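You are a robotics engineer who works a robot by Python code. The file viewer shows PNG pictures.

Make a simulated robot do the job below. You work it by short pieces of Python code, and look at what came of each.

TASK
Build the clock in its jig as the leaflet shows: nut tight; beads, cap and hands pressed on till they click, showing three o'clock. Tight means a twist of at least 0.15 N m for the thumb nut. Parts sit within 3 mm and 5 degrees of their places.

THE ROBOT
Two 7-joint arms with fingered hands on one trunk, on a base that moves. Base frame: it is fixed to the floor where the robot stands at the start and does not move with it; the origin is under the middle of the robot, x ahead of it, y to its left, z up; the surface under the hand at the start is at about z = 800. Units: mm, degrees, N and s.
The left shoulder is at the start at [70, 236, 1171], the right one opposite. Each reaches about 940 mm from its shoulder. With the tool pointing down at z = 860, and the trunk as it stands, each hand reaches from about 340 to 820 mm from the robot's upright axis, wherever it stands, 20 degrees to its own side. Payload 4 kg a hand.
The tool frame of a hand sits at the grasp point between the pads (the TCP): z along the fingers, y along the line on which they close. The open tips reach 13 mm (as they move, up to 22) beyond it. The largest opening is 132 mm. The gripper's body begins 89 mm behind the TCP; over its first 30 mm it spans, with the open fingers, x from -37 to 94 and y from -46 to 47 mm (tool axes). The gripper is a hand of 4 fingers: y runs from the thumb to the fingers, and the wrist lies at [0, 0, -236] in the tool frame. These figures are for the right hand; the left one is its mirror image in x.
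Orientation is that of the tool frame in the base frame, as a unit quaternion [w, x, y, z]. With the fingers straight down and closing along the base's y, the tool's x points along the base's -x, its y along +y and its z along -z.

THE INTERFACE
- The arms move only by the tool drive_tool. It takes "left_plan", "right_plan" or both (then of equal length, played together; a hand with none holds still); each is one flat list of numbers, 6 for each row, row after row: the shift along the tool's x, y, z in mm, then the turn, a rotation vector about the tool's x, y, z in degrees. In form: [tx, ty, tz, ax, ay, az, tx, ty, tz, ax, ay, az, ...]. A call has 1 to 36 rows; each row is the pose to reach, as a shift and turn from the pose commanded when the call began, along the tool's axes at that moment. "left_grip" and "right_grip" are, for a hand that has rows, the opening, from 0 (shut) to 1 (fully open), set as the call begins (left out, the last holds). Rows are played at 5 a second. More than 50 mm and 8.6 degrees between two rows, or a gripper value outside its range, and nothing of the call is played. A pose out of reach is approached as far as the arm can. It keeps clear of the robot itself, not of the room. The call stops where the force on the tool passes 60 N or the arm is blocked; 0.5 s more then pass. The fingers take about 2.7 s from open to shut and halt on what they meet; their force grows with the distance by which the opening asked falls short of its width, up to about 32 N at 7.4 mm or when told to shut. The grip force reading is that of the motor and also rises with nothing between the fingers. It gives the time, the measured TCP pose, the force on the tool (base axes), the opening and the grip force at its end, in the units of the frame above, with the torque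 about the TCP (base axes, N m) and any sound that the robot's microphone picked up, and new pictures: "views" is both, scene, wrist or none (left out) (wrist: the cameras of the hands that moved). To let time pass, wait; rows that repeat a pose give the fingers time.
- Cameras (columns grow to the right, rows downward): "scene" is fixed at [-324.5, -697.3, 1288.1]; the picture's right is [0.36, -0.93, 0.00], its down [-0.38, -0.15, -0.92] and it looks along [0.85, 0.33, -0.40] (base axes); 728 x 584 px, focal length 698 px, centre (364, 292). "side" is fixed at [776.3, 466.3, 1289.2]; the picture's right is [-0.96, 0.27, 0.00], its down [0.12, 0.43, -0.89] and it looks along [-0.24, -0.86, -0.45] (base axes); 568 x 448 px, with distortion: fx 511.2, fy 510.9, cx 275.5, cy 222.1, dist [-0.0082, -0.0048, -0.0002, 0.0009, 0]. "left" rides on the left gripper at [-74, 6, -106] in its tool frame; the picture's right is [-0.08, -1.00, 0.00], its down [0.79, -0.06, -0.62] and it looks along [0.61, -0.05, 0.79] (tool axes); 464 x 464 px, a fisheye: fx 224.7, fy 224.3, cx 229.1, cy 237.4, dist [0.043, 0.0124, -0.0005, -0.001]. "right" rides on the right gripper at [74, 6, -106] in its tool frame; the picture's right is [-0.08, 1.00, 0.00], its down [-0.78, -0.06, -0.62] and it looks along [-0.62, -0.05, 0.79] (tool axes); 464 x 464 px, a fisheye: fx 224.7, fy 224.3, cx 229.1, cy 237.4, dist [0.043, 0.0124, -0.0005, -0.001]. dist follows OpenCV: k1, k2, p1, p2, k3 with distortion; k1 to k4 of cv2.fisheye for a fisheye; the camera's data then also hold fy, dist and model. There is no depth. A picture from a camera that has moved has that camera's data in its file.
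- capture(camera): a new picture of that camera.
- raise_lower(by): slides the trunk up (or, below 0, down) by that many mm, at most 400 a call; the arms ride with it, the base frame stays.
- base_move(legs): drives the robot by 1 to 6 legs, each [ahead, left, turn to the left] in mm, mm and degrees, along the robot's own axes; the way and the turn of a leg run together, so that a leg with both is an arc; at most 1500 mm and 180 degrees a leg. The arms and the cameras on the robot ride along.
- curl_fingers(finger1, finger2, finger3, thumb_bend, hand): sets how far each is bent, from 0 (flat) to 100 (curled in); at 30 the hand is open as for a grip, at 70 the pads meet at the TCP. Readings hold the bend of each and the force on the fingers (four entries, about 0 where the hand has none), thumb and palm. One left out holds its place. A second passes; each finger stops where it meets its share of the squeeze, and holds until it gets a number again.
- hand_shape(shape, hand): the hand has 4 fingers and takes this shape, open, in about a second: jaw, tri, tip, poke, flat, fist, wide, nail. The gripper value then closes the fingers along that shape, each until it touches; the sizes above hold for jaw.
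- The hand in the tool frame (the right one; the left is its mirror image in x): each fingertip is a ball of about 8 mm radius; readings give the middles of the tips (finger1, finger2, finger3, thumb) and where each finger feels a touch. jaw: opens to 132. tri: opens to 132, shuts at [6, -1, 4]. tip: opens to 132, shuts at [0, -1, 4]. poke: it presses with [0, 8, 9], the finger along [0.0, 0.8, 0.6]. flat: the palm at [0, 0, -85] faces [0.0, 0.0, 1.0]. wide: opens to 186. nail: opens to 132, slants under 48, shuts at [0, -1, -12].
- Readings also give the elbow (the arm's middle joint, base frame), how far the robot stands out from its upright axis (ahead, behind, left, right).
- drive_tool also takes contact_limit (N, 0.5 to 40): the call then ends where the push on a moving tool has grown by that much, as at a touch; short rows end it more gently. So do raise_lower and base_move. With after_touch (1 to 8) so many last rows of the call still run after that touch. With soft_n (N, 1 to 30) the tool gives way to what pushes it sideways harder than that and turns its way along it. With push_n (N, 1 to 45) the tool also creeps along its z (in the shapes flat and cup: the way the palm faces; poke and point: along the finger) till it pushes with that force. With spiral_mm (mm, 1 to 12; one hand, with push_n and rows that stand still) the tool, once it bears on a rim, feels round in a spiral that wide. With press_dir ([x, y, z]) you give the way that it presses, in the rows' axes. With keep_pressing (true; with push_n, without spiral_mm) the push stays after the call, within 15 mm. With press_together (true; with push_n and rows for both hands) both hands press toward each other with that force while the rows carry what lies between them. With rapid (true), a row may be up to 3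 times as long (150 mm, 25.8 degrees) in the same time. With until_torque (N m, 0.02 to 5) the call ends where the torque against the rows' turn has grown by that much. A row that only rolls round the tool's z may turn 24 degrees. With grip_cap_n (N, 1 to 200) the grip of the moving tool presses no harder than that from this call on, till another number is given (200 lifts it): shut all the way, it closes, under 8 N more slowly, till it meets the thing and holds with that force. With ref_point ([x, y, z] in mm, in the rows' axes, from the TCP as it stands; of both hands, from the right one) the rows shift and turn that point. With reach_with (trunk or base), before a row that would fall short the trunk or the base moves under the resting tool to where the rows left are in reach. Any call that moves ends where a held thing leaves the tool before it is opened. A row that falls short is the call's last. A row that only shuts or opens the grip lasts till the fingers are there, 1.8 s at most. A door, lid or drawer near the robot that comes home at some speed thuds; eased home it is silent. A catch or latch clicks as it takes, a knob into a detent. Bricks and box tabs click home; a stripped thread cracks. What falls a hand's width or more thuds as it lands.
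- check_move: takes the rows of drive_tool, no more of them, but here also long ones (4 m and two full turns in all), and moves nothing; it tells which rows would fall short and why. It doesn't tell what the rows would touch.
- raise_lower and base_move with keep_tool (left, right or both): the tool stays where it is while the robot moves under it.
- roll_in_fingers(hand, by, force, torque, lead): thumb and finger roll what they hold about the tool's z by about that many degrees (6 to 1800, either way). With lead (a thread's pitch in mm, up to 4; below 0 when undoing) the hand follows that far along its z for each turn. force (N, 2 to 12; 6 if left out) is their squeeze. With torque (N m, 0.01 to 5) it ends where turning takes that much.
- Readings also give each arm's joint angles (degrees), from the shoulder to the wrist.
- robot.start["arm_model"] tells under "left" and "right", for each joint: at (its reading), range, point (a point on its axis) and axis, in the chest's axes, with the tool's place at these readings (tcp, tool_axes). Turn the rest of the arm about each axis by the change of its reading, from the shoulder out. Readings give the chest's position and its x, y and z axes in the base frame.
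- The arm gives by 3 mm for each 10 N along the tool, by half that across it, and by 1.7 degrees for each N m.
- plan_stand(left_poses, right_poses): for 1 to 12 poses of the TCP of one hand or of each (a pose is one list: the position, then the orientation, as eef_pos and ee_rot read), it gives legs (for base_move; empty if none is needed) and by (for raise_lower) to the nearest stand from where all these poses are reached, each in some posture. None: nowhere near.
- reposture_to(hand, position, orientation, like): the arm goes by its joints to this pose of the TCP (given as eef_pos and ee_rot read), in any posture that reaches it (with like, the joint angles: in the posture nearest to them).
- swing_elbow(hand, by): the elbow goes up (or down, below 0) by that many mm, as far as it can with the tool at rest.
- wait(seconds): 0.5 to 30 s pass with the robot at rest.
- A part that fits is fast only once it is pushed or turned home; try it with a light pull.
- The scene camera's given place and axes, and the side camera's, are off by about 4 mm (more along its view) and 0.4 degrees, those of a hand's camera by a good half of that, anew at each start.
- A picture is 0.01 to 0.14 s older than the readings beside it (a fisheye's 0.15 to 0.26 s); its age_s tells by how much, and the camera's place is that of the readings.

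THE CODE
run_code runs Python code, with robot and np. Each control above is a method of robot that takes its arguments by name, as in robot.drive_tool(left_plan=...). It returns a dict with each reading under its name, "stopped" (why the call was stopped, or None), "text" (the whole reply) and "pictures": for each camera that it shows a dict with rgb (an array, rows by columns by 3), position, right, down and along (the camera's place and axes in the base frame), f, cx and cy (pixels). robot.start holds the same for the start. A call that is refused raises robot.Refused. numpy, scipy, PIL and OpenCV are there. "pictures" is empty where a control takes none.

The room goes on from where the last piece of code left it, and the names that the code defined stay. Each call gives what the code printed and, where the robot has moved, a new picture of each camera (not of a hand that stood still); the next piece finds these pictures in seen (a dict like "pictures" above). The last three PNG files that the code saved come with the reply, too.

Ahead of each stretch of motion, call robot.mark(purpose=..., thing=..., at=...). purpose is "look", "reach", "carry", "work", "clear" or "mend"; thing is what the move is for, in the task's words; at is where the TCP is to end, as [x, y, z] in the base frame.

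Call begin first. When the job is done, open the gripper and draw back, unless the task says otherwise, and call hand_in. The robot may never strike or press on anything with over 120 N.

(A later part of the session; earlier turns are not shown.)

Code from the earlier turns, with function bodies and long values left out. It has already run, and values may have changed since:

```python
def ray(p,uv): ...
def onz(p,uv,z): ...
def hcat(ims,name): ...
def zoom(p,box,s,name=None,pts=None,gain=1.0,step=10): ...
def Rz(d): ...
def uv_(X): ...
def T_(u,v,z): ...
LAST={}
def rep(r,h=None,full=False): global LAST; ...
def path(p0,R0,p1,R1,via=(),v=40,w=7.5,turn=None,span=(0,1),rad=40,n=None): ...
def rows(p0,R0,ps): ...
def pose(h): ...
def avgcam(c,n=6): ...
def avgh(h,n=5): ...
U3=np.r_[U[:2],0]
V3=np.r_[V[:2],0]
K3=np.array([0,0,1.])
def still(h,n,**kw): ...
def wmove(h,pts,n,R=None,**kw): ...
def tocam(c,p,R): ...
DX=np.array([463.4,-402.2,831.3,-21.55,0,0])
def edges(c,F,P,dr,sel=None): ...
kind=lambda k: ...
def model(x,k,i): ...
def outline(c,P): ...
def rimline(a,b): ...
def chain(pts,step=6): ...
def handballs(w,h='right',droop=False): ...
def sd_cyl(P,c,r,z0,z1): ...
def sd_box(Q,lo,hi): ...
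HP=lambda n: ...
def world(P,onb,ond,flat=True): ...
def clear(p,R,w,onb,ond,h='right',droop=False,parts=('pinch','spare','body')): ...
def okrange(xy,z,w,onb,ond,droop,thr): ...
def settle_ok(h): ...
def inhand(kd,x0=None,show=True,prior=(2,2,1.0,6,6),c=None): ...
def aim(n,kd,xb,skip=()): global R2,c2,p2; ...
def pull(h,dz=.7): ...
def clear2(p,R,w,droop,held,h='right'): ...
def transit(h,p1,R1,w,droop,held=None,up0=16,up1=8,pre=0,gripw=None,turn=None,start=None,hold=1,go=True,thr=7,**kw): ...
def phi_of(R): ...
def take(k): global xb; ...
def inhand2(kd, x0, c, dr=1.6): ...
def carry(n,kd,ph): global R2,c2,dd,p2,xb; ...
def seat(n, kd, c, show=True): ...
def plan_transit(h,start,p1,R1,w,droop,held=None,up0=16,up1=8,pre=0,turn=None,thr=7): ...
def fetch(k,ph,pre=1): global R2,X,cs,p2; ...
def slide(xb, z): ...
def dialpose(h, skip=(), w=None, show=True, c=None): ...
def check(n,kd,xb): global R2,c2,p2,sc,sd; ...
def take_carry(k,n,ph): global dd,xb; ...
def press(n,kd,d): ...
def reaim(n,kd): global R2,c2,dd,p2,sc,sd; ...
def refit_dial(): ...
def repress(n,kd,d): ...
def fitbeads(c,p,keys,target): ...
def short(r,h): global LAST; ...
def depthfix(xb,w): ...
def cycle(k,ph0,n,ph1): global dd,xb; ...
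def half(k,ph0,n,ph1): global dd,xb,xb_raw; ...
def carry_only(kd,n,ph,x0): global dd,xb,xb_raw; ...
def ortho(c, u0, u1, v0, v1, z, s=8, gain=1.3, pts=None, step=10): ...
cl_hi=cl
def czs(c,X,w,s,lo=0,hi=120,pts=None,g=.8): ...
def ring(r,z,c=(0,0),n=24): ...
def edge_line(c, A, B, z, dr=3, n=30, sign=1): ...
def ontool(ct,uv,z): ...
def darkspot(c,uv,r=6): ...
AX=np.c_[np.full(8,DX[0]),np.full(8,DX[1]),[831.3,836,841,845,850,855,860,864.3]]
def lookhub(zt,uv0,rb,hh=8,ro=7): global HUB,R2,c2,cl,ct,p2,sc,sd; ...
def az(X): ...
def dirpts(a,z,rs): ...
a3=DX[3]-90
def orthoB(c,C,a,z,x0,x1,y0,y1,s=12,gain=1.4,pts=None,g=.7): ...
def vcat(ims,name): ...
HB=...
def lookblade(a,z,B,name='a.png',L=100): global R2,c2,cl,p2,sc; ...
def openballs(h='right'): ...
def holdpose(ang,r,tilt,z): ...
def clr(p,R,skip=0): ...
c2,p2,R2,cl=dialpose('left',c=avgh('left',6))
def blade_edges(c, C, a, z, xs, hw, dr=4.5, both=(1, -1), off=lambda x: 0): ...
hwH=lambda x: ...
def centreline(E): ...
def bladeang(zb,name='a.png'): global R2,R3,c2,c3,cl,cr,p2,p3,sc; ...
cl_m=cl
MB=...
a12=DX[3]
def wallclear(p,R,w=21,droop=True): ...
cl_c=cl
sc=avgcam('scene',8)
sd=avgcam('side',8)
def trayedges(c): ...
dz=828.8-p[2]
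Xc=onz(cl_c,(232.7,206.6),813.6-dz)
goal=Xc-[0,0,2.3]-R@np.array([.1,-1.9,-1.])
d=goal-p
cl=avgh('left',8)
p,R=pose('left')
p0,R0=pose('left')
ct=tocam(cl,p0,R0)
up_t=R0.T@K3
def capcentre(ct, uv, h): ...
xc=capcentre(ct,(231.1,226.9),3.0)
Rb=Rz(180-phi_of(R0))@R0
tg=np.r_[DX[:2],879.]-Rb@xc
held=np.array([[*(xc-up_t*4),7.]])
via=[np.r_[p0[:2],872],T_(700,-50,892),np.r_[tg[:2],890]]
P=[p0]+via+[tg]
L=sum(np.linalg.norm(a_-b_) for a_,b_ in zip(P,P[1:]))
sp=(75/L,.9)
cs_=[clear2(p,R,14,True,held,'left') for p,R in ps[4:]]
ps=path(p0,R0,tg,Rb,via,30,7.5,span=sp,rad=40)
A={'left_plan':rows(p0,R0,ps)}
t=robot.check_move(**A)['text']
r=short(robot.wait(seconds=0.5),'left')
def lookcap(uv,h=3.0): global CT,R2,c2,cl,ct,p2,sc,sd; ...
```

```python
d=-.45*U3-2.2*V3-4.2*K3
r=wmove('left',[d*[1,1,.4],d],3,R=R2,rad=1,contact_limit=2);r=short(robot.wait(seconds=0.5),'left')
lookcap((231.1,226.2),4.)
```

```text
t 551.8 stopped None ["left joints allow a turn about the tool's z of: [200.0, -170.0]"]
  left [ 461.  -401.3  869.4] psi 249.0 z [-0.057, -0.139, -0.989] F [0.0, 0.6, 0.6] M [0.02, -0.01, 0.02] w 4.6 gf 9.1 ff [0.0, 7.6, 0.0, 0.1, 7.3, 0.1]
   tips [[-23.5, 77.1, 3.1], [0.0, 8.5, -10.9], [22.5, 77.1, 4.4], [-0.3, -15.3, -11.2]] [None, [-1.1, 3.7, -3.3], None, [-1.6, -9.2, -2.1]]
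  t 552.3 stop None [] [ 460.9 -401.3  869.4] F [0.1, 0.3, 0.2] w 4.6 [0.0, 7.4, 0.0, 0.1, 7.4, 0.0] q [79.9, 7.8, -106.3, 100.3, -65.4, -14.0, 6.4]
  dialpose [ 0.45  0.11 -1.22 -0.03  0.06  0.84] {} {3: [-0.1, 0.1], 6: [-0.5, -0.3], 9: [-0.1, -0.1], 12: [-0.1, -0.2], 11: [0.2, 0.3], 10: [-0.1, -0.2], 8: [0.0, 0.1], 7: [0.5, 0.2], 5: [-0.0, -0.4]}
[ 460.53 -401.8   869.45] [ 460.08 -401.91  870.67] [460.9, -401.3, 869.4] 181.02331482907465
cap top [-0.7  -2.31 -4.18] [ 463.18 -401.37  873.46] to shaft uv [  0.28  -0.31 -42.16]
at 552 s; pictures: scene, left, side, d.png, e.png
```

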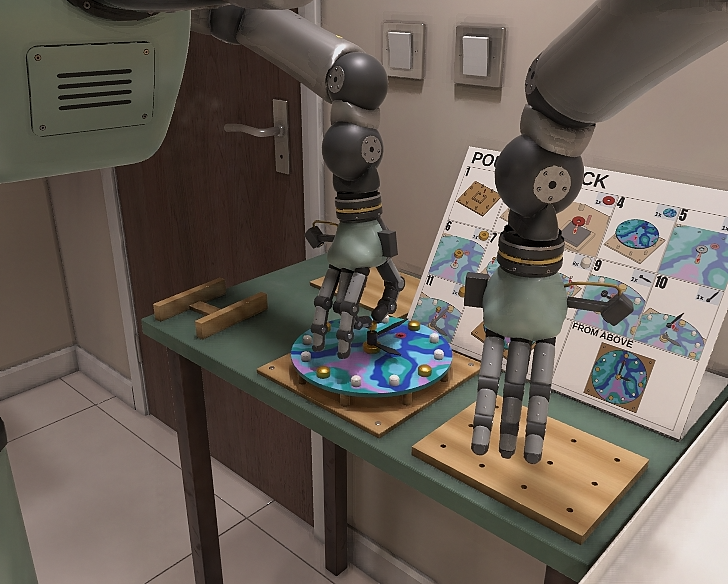

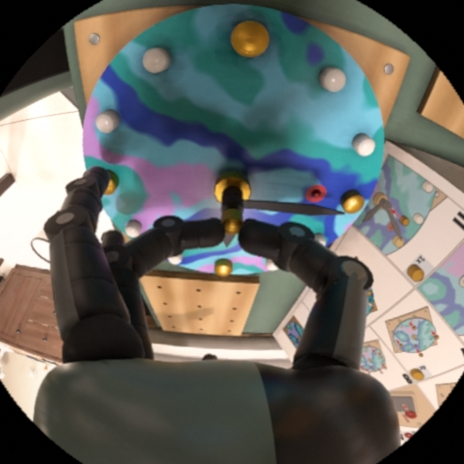

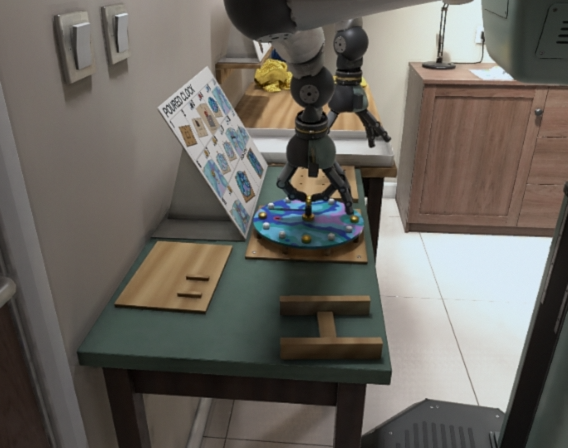

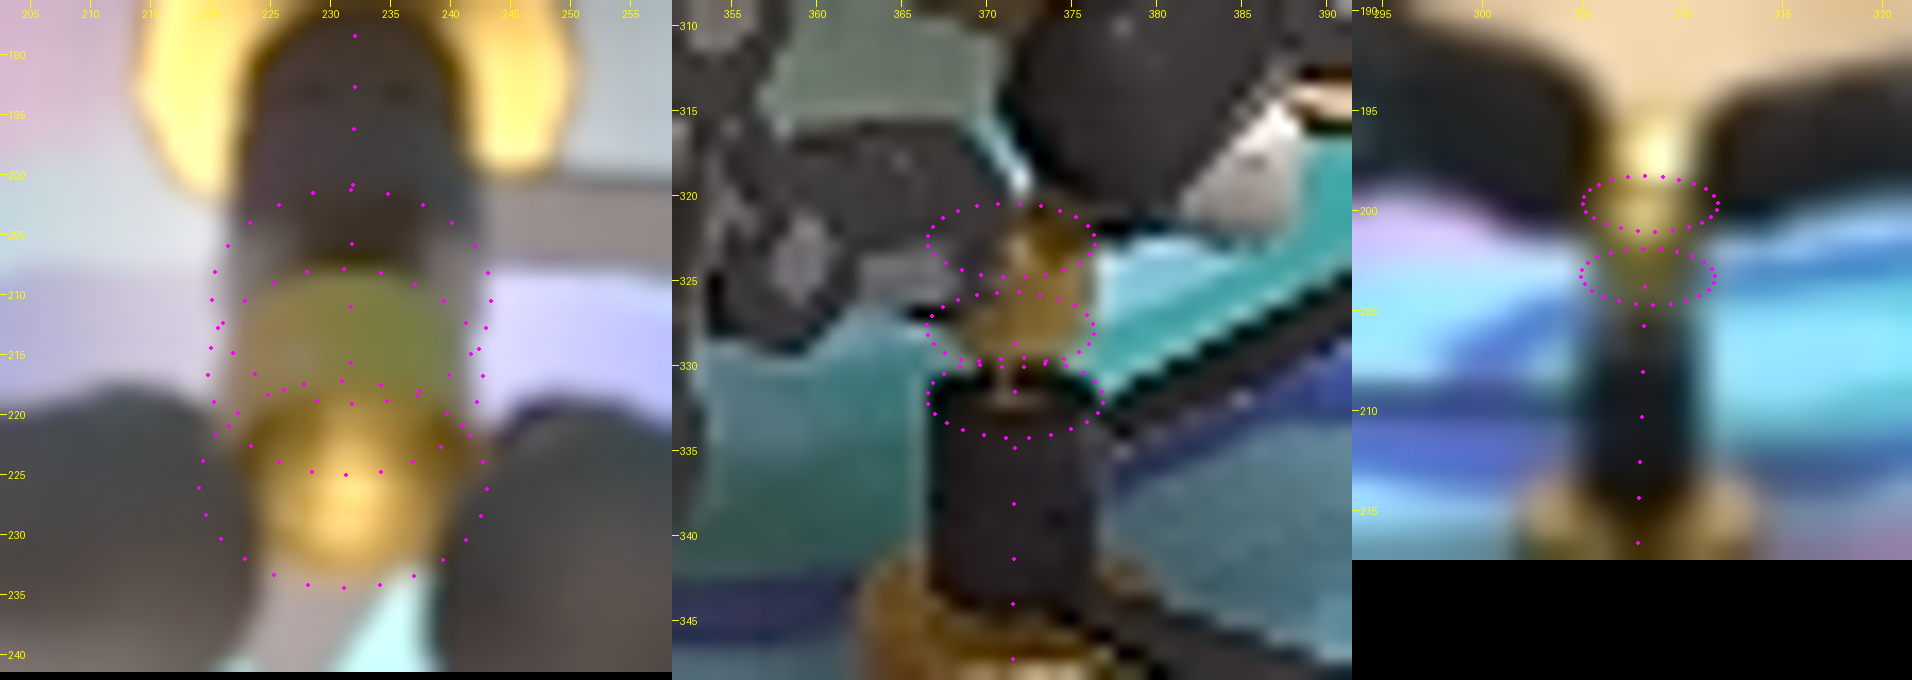

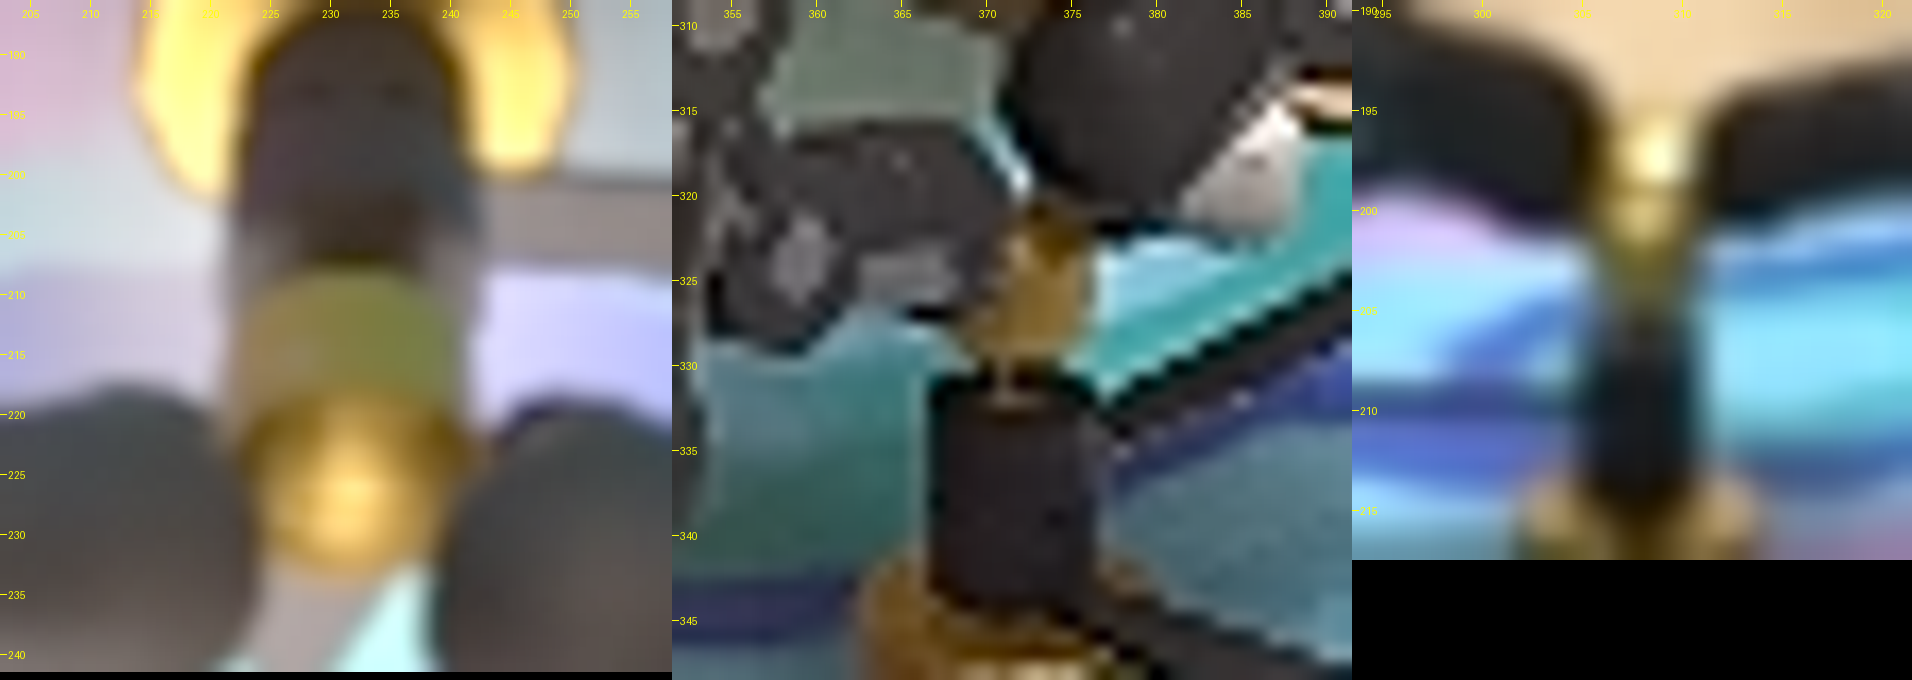

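```python
robot.mark(purpose='work',thing='cap',at=np.r_[tg[:2],864.].round(1).tolist())
d=.25*U3+.35*V3
r=wmove('left',[d+[0,0,-.4],d+[0,0,-8.5]],9,R=R2,rad=.3,contact_limit=3.5);snap='heard: snap' in r['text'];print(snap)
if snap:
    r=pull('left',1.1 if r['stopped'] else 2.2)
else:r=short(robot.wait(seconds=0.5),'left')
lookcap((231.1,226.2),4.)
```

```text
t 554.3 stopped stopped in row 7 (left hand): the force on the tool changed by as much as was asked; the commanded pose now lies on the row's line, as far along as the tool got ["left joints allow a turn about the tool's z of: [200.0, -170.0]", "stopped in row 7 (left hand): the force on the tool changed by as much as was asked; the commanded pose now lies on the row's line, as far along as the tool got"]
  left [ 459.6 -401.2  866.6] psi 249.0 z [-0.057, -0.139, -0.989] F [-0.2, -0.5, 0.6] M [-0.05, -0.01, 0.0] w 4.9 gf 9.4 ff [0.0, 7.5, 0.0, 0.1, 8.3, 0.1]
   tips [[-23.5, 77.1, 3.1], [0.0, 8.5, -10.9], [22.5, 77.1, 4.4], [-0.3, -15.3, -11.2]] [None, [-1.2, 4.0, -3.7], None, [-1.7, -9.2, -2.5]]
False
  t 554.8 stop None [] [ 459.5 -401.1  866.6] F [0.1, -1.3, 0.7] w 4.9 [0.0, 7.5, 0.0, 0.1, 8.5, 0.0] q [79.4, 7.7, -106.5, 100.0, -65.1, -14.4, 6.1]
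  dialpose [ 0.24  0.51 -0.89  0.    0.09  0.59] {} {3: [-0.2, 0.0], 9: [-0.2, -0.1], 12: [-0.1, -0.1], 11: [0.2, 0.4], 10: [-0.2, -0.2], 8: [0.1, -0.1], 7: [0.4, -0.0]}
[ 460.3  -401.49  865.33] [ 460.06 -401.99  866.22] [459.5, -401.1, 866.6] 180.93934114245855
cap top [-0.7  -2.31 -4.18] [ 462.95 -401.05  869.34] to shaft uv [  0.61  -0.52 -38.04]
at 555 s; pictures: scene, left, side, d.png, e.png
```

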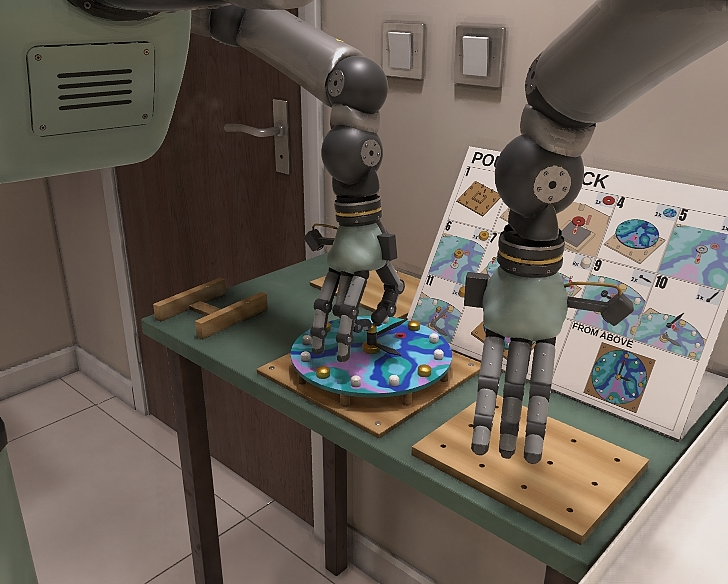

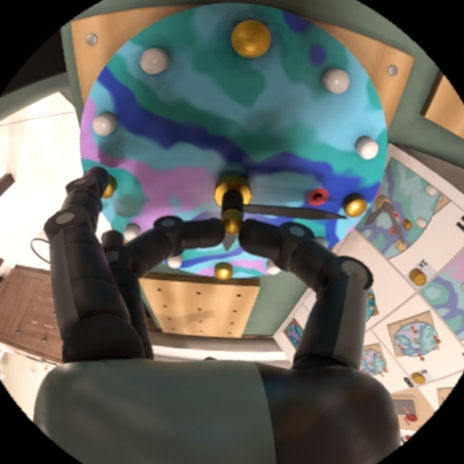

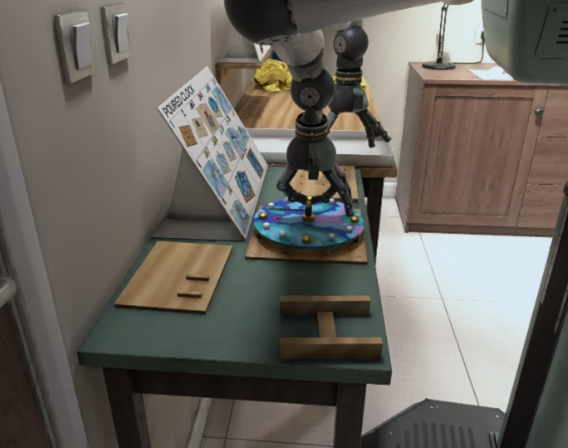

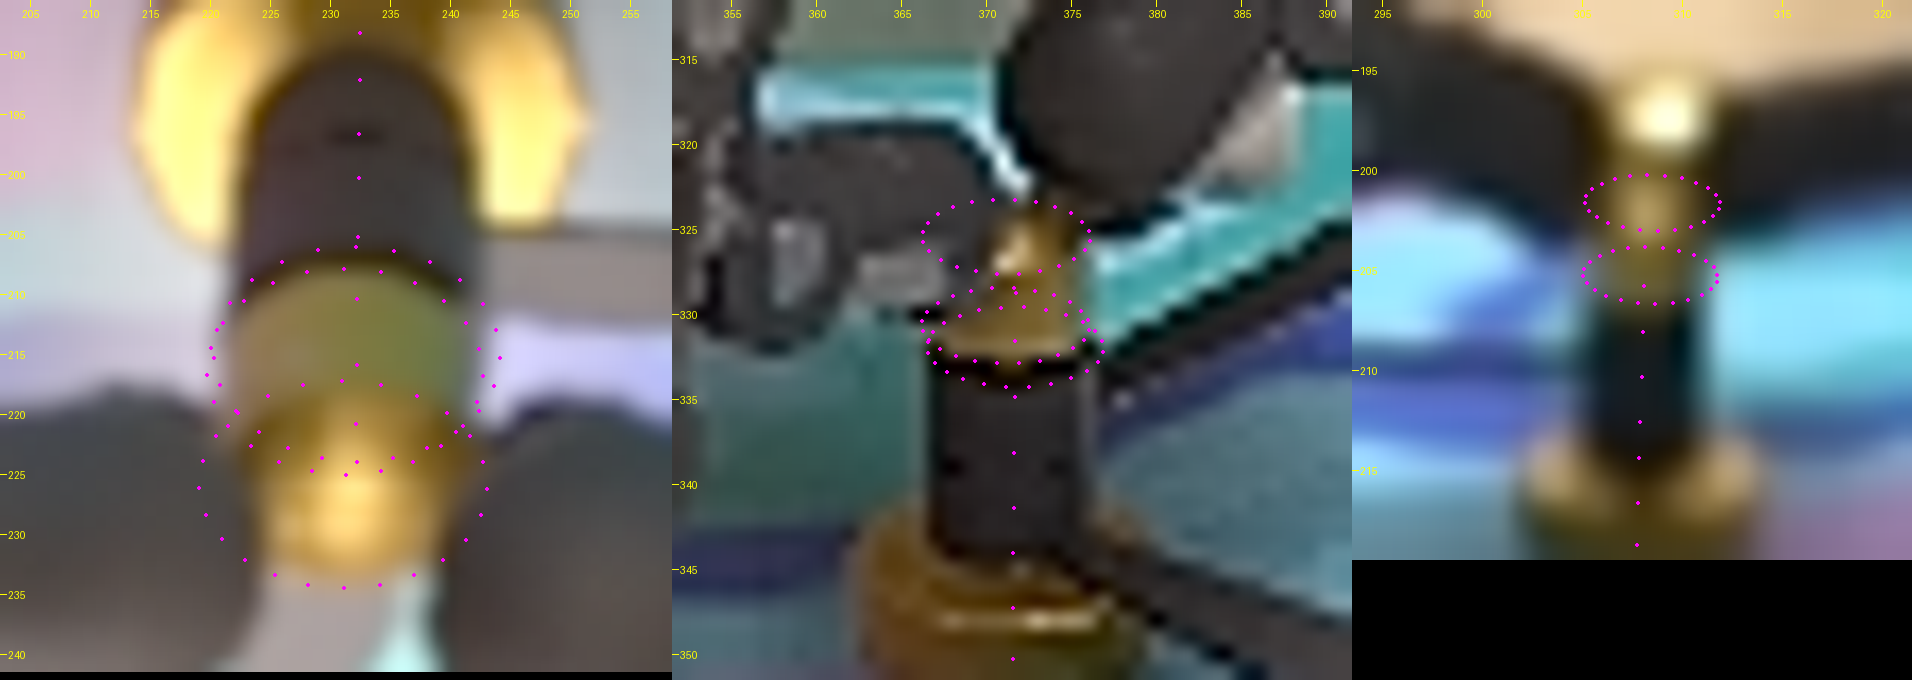

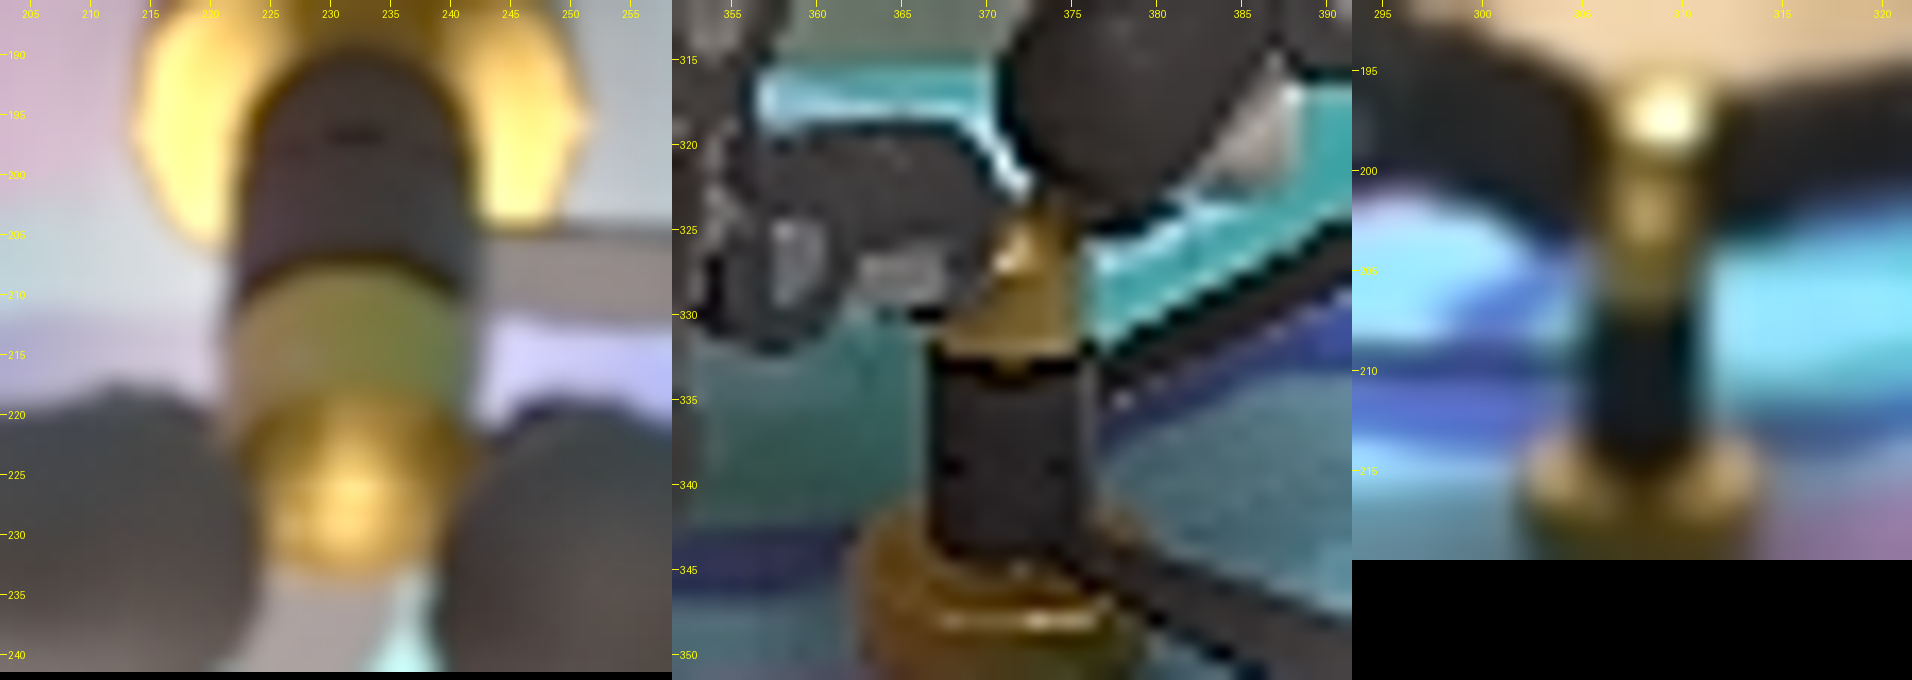

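```python
r=wmove('left',[[0,0,-4.2]],7,R=R2,contact_limit=8);snap='heard: snap' in r['text'];print(snap,r['left_ft_force'])
if snap:
    f=r['left_ft_force'][2];r=pull('left',float(np.clip(1.0+.35*max(f,0),1,3.5)))
else:r=short(robot.wait(seconds=0.5),'left');print(r['left_mean force'])
lookcap((231.1,226.2),4.)
```

```text
t 556.8 stopped stopped in row 7 (left hand): the force on the tool changed by as much as was asked; the commanded pose now lies on the row's line, as far along as the tool got ["left joints allow a turn about the tool's z of: [200.0, -170.0]", 'heard: snap', "stopped in row 7 (left hand): the force on the tool changed by as much as was asked; the commanded pose now lies on the row's line, as far along as the tool got"]
  left [ 460.4 -403.9  865.4] psi 249.0 z [-0.057, -0.139, -0.989] F [-0.7, 0.1, -0.9] M [0.01, 0.0, -0.04] w 5.0 gf 9.3 ff [0.0, 7.2, 0.1, 0.0, 7.5, 0.0]
   tips [[-23.5, 77.1, 3.1], [0.0, 8.5, -10.9], [22.5, 77.1, 4.4], [-0.3, -15.3, -11.2]] [None, [-0.8, 4.2, -3.1], None, [-1.9, -9.1, -2.4]]
True [-0.7, 0.1, -0.9]
t 557.6 stopped None ["left joints allow a turn about the tool's z of: [200.0, -170.0]"]
  left [ 460.3 -403.5  865.5] psi 249.0 z [-0.057, -0.139, -0.989] F [0.4, -0.2, -0.2] M [-0.01, -0.04, 0.0] w 5.0 gf 8.4 ff [0.0, 7.2, 0.0, 0.0, 7.8, 0.0]
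   mean force [-0.12, -0.85, -0.34] [None, [-1.6, 3.7, -3.1], None, [-1.4, -9.1, -4.0]]
  dialpose [-0.03  0.9   0.19 -0.01  0.05  0.45] {} {3: [-0.2, -0.0], 9: [-0.2, -0.1], 12: [-0.1, -0.2], 11: [0.1, 0.4], 10: [-0.2, -0.2], 8: [0.1, -0.1], 7: [0.5, 0.1], 4: [-0.2, -0.3]}
[ 460.68 -401.73  863.93] [ 460.72 -402.63  863.74] [460.3, -403.5, 865.5] 180.72090024786627
cap top [-0.7  -2.31 -4.18] [ 463.34 -401.32  867.94] to shaft uv [  0.15  -0.42 -36.64]
at 558 s; pictures: scene, side, d.png, e.png
```

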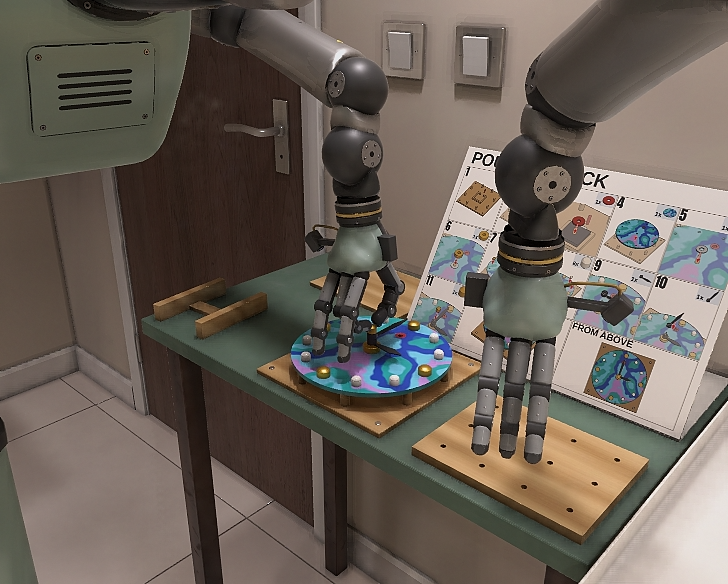

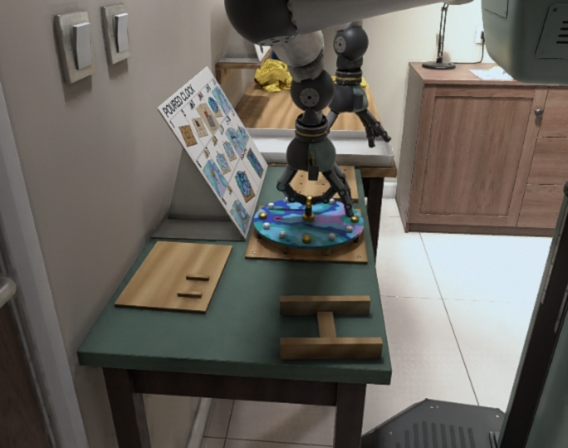

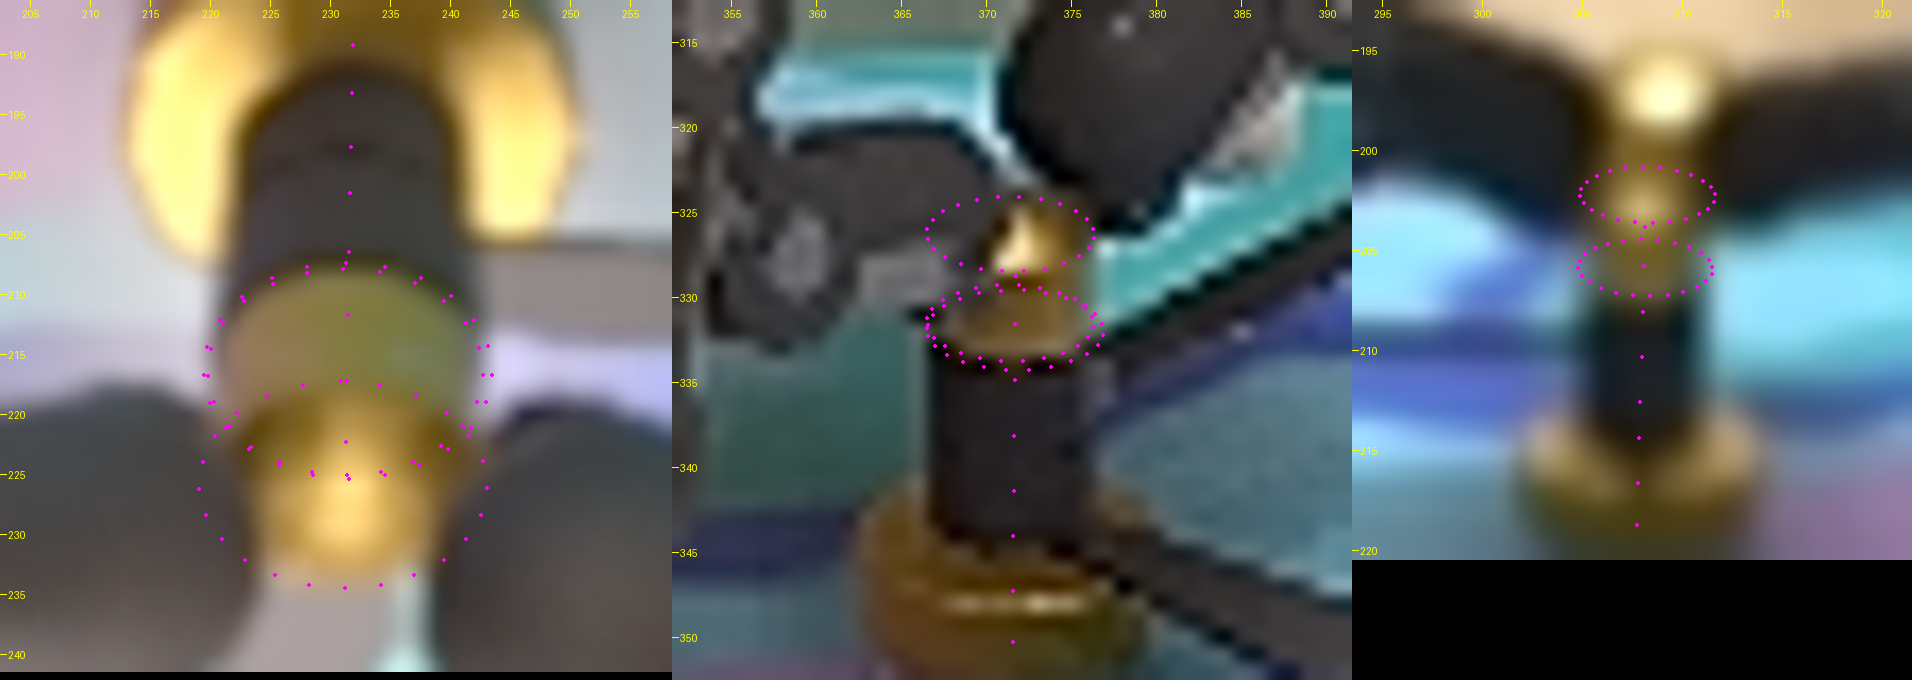

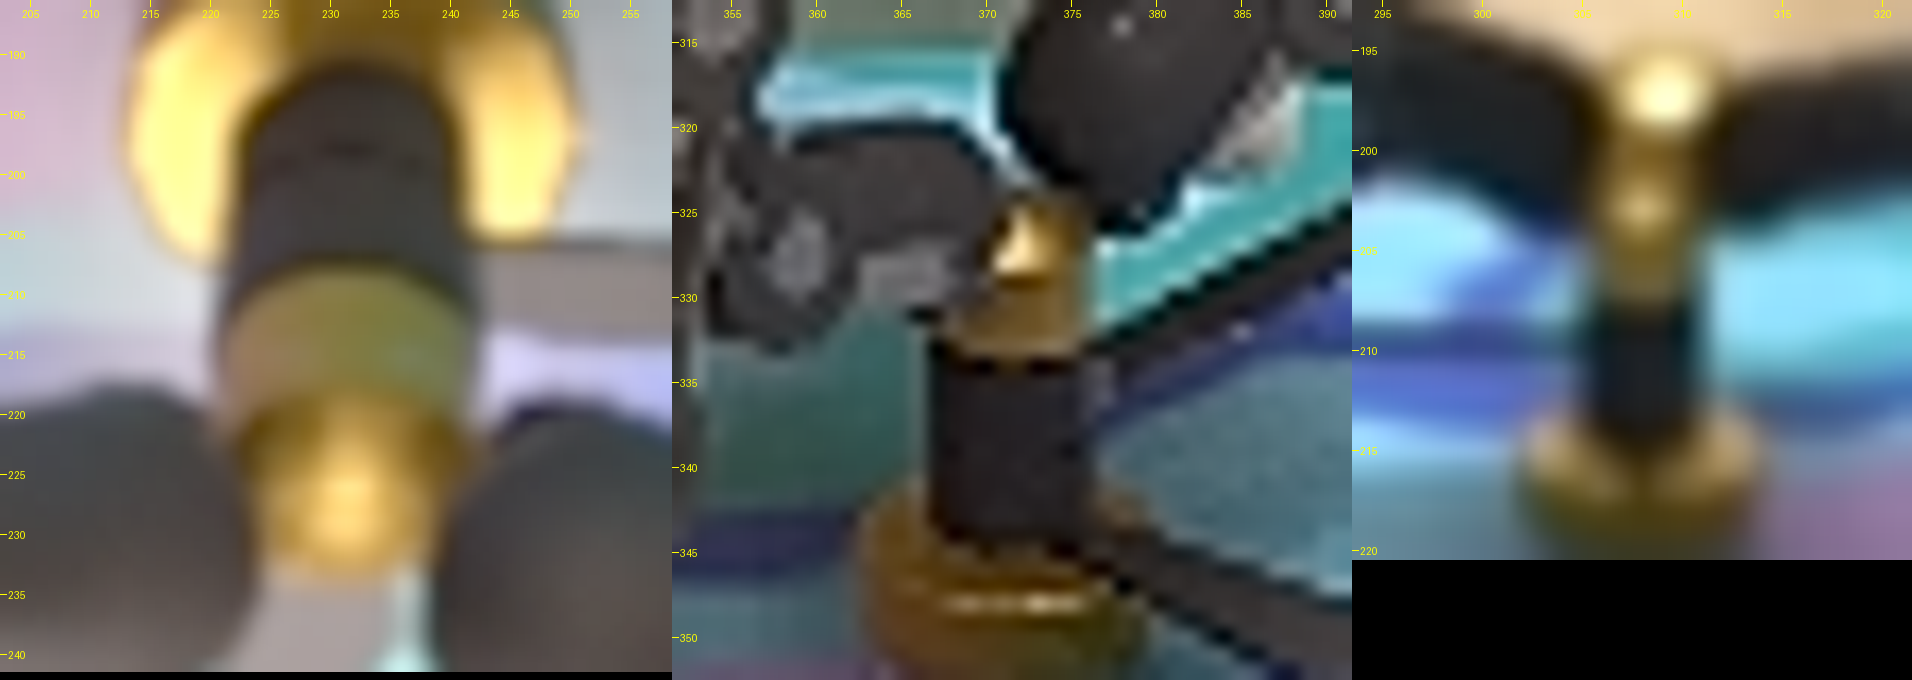

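```python
r=pull('left',.7);print(r['left_fingertips'])
sc=avgcam('scene',10);hcat([czs(sc,np.r_[DX[:2],860],20,17,hi=255,g=.8,pts=np.r_[ring(6.65,867.9,DX),ring(6.65,860,DX)])],'a.png')
```

```text
t 558.5 stopped None ["left joints allow a turn about the tool's z of: [200.0, -170.0]"]
  left [ 461.3 -401.6  865.7] psi 249.0 z [-0.057, -0.139, -0.989] F [0.6, -1.3, -2.4] M [0.04, -0.03, -0.01] w 4.3 gf 8.9 ff [0.1, 6.3, 0.1, 0.0, 7.5, 0.0]
   mean force [1.07, -1.15, -3.11] [None, [-1.1, 3.8, -2.2], None, [-0.7, -9.2, -2.9]]
[[-23.5, 77.1, 3.1], [0.0, 8.5, -10.9], [22.5, 77.1, 4.4], [-0.3, -15.3, -11.2]]
at 559 s; pictures: scene, side, a.png
```

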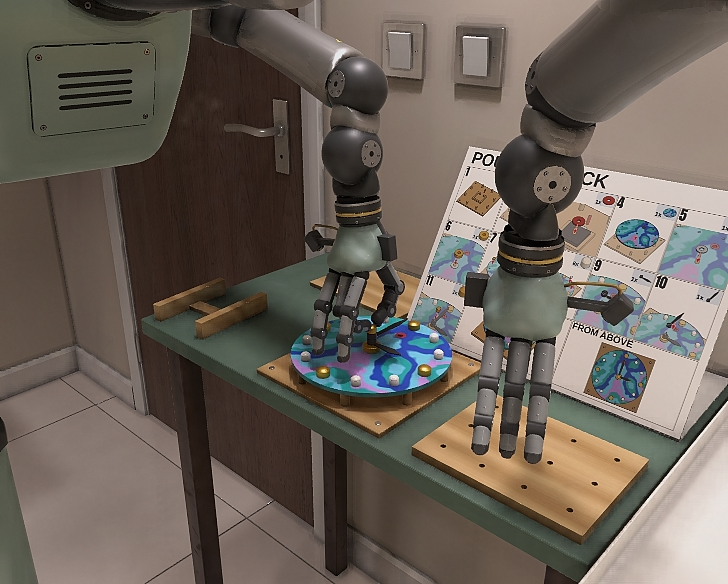

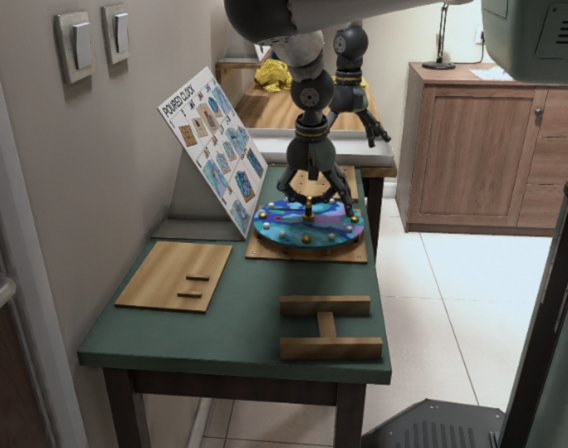

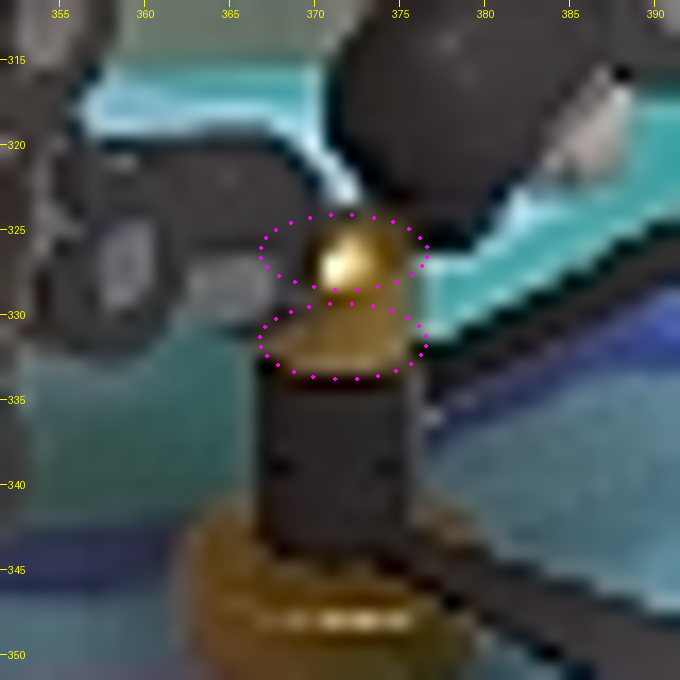

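```python
p0,R0=pose('left');tg=T_(585,-95,968)
ps=[(p0,R0)]+path(p0,R0,tg,R0,[p0+[0,0,70]],24,7,rad=35);ps+=[ps[-1]]*0
print([round(float(p[2]-p0[2])) for p,R in ps],len(ps))
A={'left_plan':rows(p0,R0,ps)};t=robot.check_move(**A)['text'];assert t.startswith('every'),t
robot.mark(purpose='clear',thing='cap',at=tg.round(1).tolist())
r=rep(robot.drive_tool(**A,left_grip=1.0));r=rep(robot.wait(seconds=1.0))
c2,p2,R2,cl=dialpose('left',c=avgh('left',10));sc=avgcam('scene',12);sd=avgcam('side',12)
zoom(sc,(250,290,500,445),5,'a.png',gain=1.2)
vcat([orthoB(sc,DX,a3,843.8,-12,100,-10,10,pts=HB,gain=1.2),orthoB(c2,DX,a3,843.8,-12,100,-10,10,pts=HB,gain=1.3),orthoB(sc,DX,a12,852.2,-12,100,-10,10,pts=MB,gain=1.2),orthoB(c2,DX,a12,852.2,-12,100,-10,10,pts=MB,gain=1.3)],'b.png')
hcat([orthoB(c2,DX,a3,838,-135,135,-135,135,s=3,gain=1.0,g=1),zoom(sc,(555,335,690,420),7,gain=1.1)],'c.png')
```

```text
[0, 9, 26, 48, 67, 79, 85, 91, 98, 102, 104] 11
t 563.5 stopped None ["left joints allow a turn about the tool's z of: [180.0, -160.0]"]
  left [ 511.4 -299.3  971.2] psi 249.0 z [-0.059, -0.14, -0.988] F [0.8, -0.5, 0.2] M [0.0, 0.01, 0.02] w 131.2 gf 0.0 ff [0.1, 0.0, 0.0, 0.0, 0.0, 0.1]
  right [ 296.1 -620.5  901. ] psi 275.8 z [-0.003, -0.0, -1.0] F [-0.3, -0.6, 0.1] M [0.03, 0.0, -0.01] w 131.3 gf 0.0 ff [0.1, 0.1, 0.1, 0.1, 0.1, 0.0]
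t 564.5 stopped None []
  left [ 511.4 -299.6  971. ] psi 249.0 z [-0.057, -0.139, -0.989] F [0.5, -0.1, -0.5] M [-0.02, 0.0, -0.01] w 131.2 gf 0.0 ff [0.0, 0.0, 0.0, 0.0, 0.0, 0.0]
  right [ 296.2 -620.5  901. ] psi 275.8 z [-0.003, -0.0, -1.0] F [-0.3, 0.4, -0.3] M [0.05, -0.01, 0.0] w 131.3 gf 0.0 ff [0.0, 0.1, 0.0, 0.0, 0.0, 0.0]
  dialpose [-2.14  2.08 -1.39  0.04  0.12  0.81] {} {3: [0.0, 0.1], 6: [0.0, -0.0], 9: [-0.2, 0.0], 12: [0.0, -0.0], 11: [0.3, 0.3], 10: [-0.0, -0.0], 8: [-0.2, 0.0], 7: [0.3, 0.0], 5: [-0.7, -0.1], 4: [-0.0, -0.4], 2: [0.0, 0.4], 1: [0.3, 0.1]}
at 565 s; pictures: scene, left, side, a.png, b.png, c.png
```

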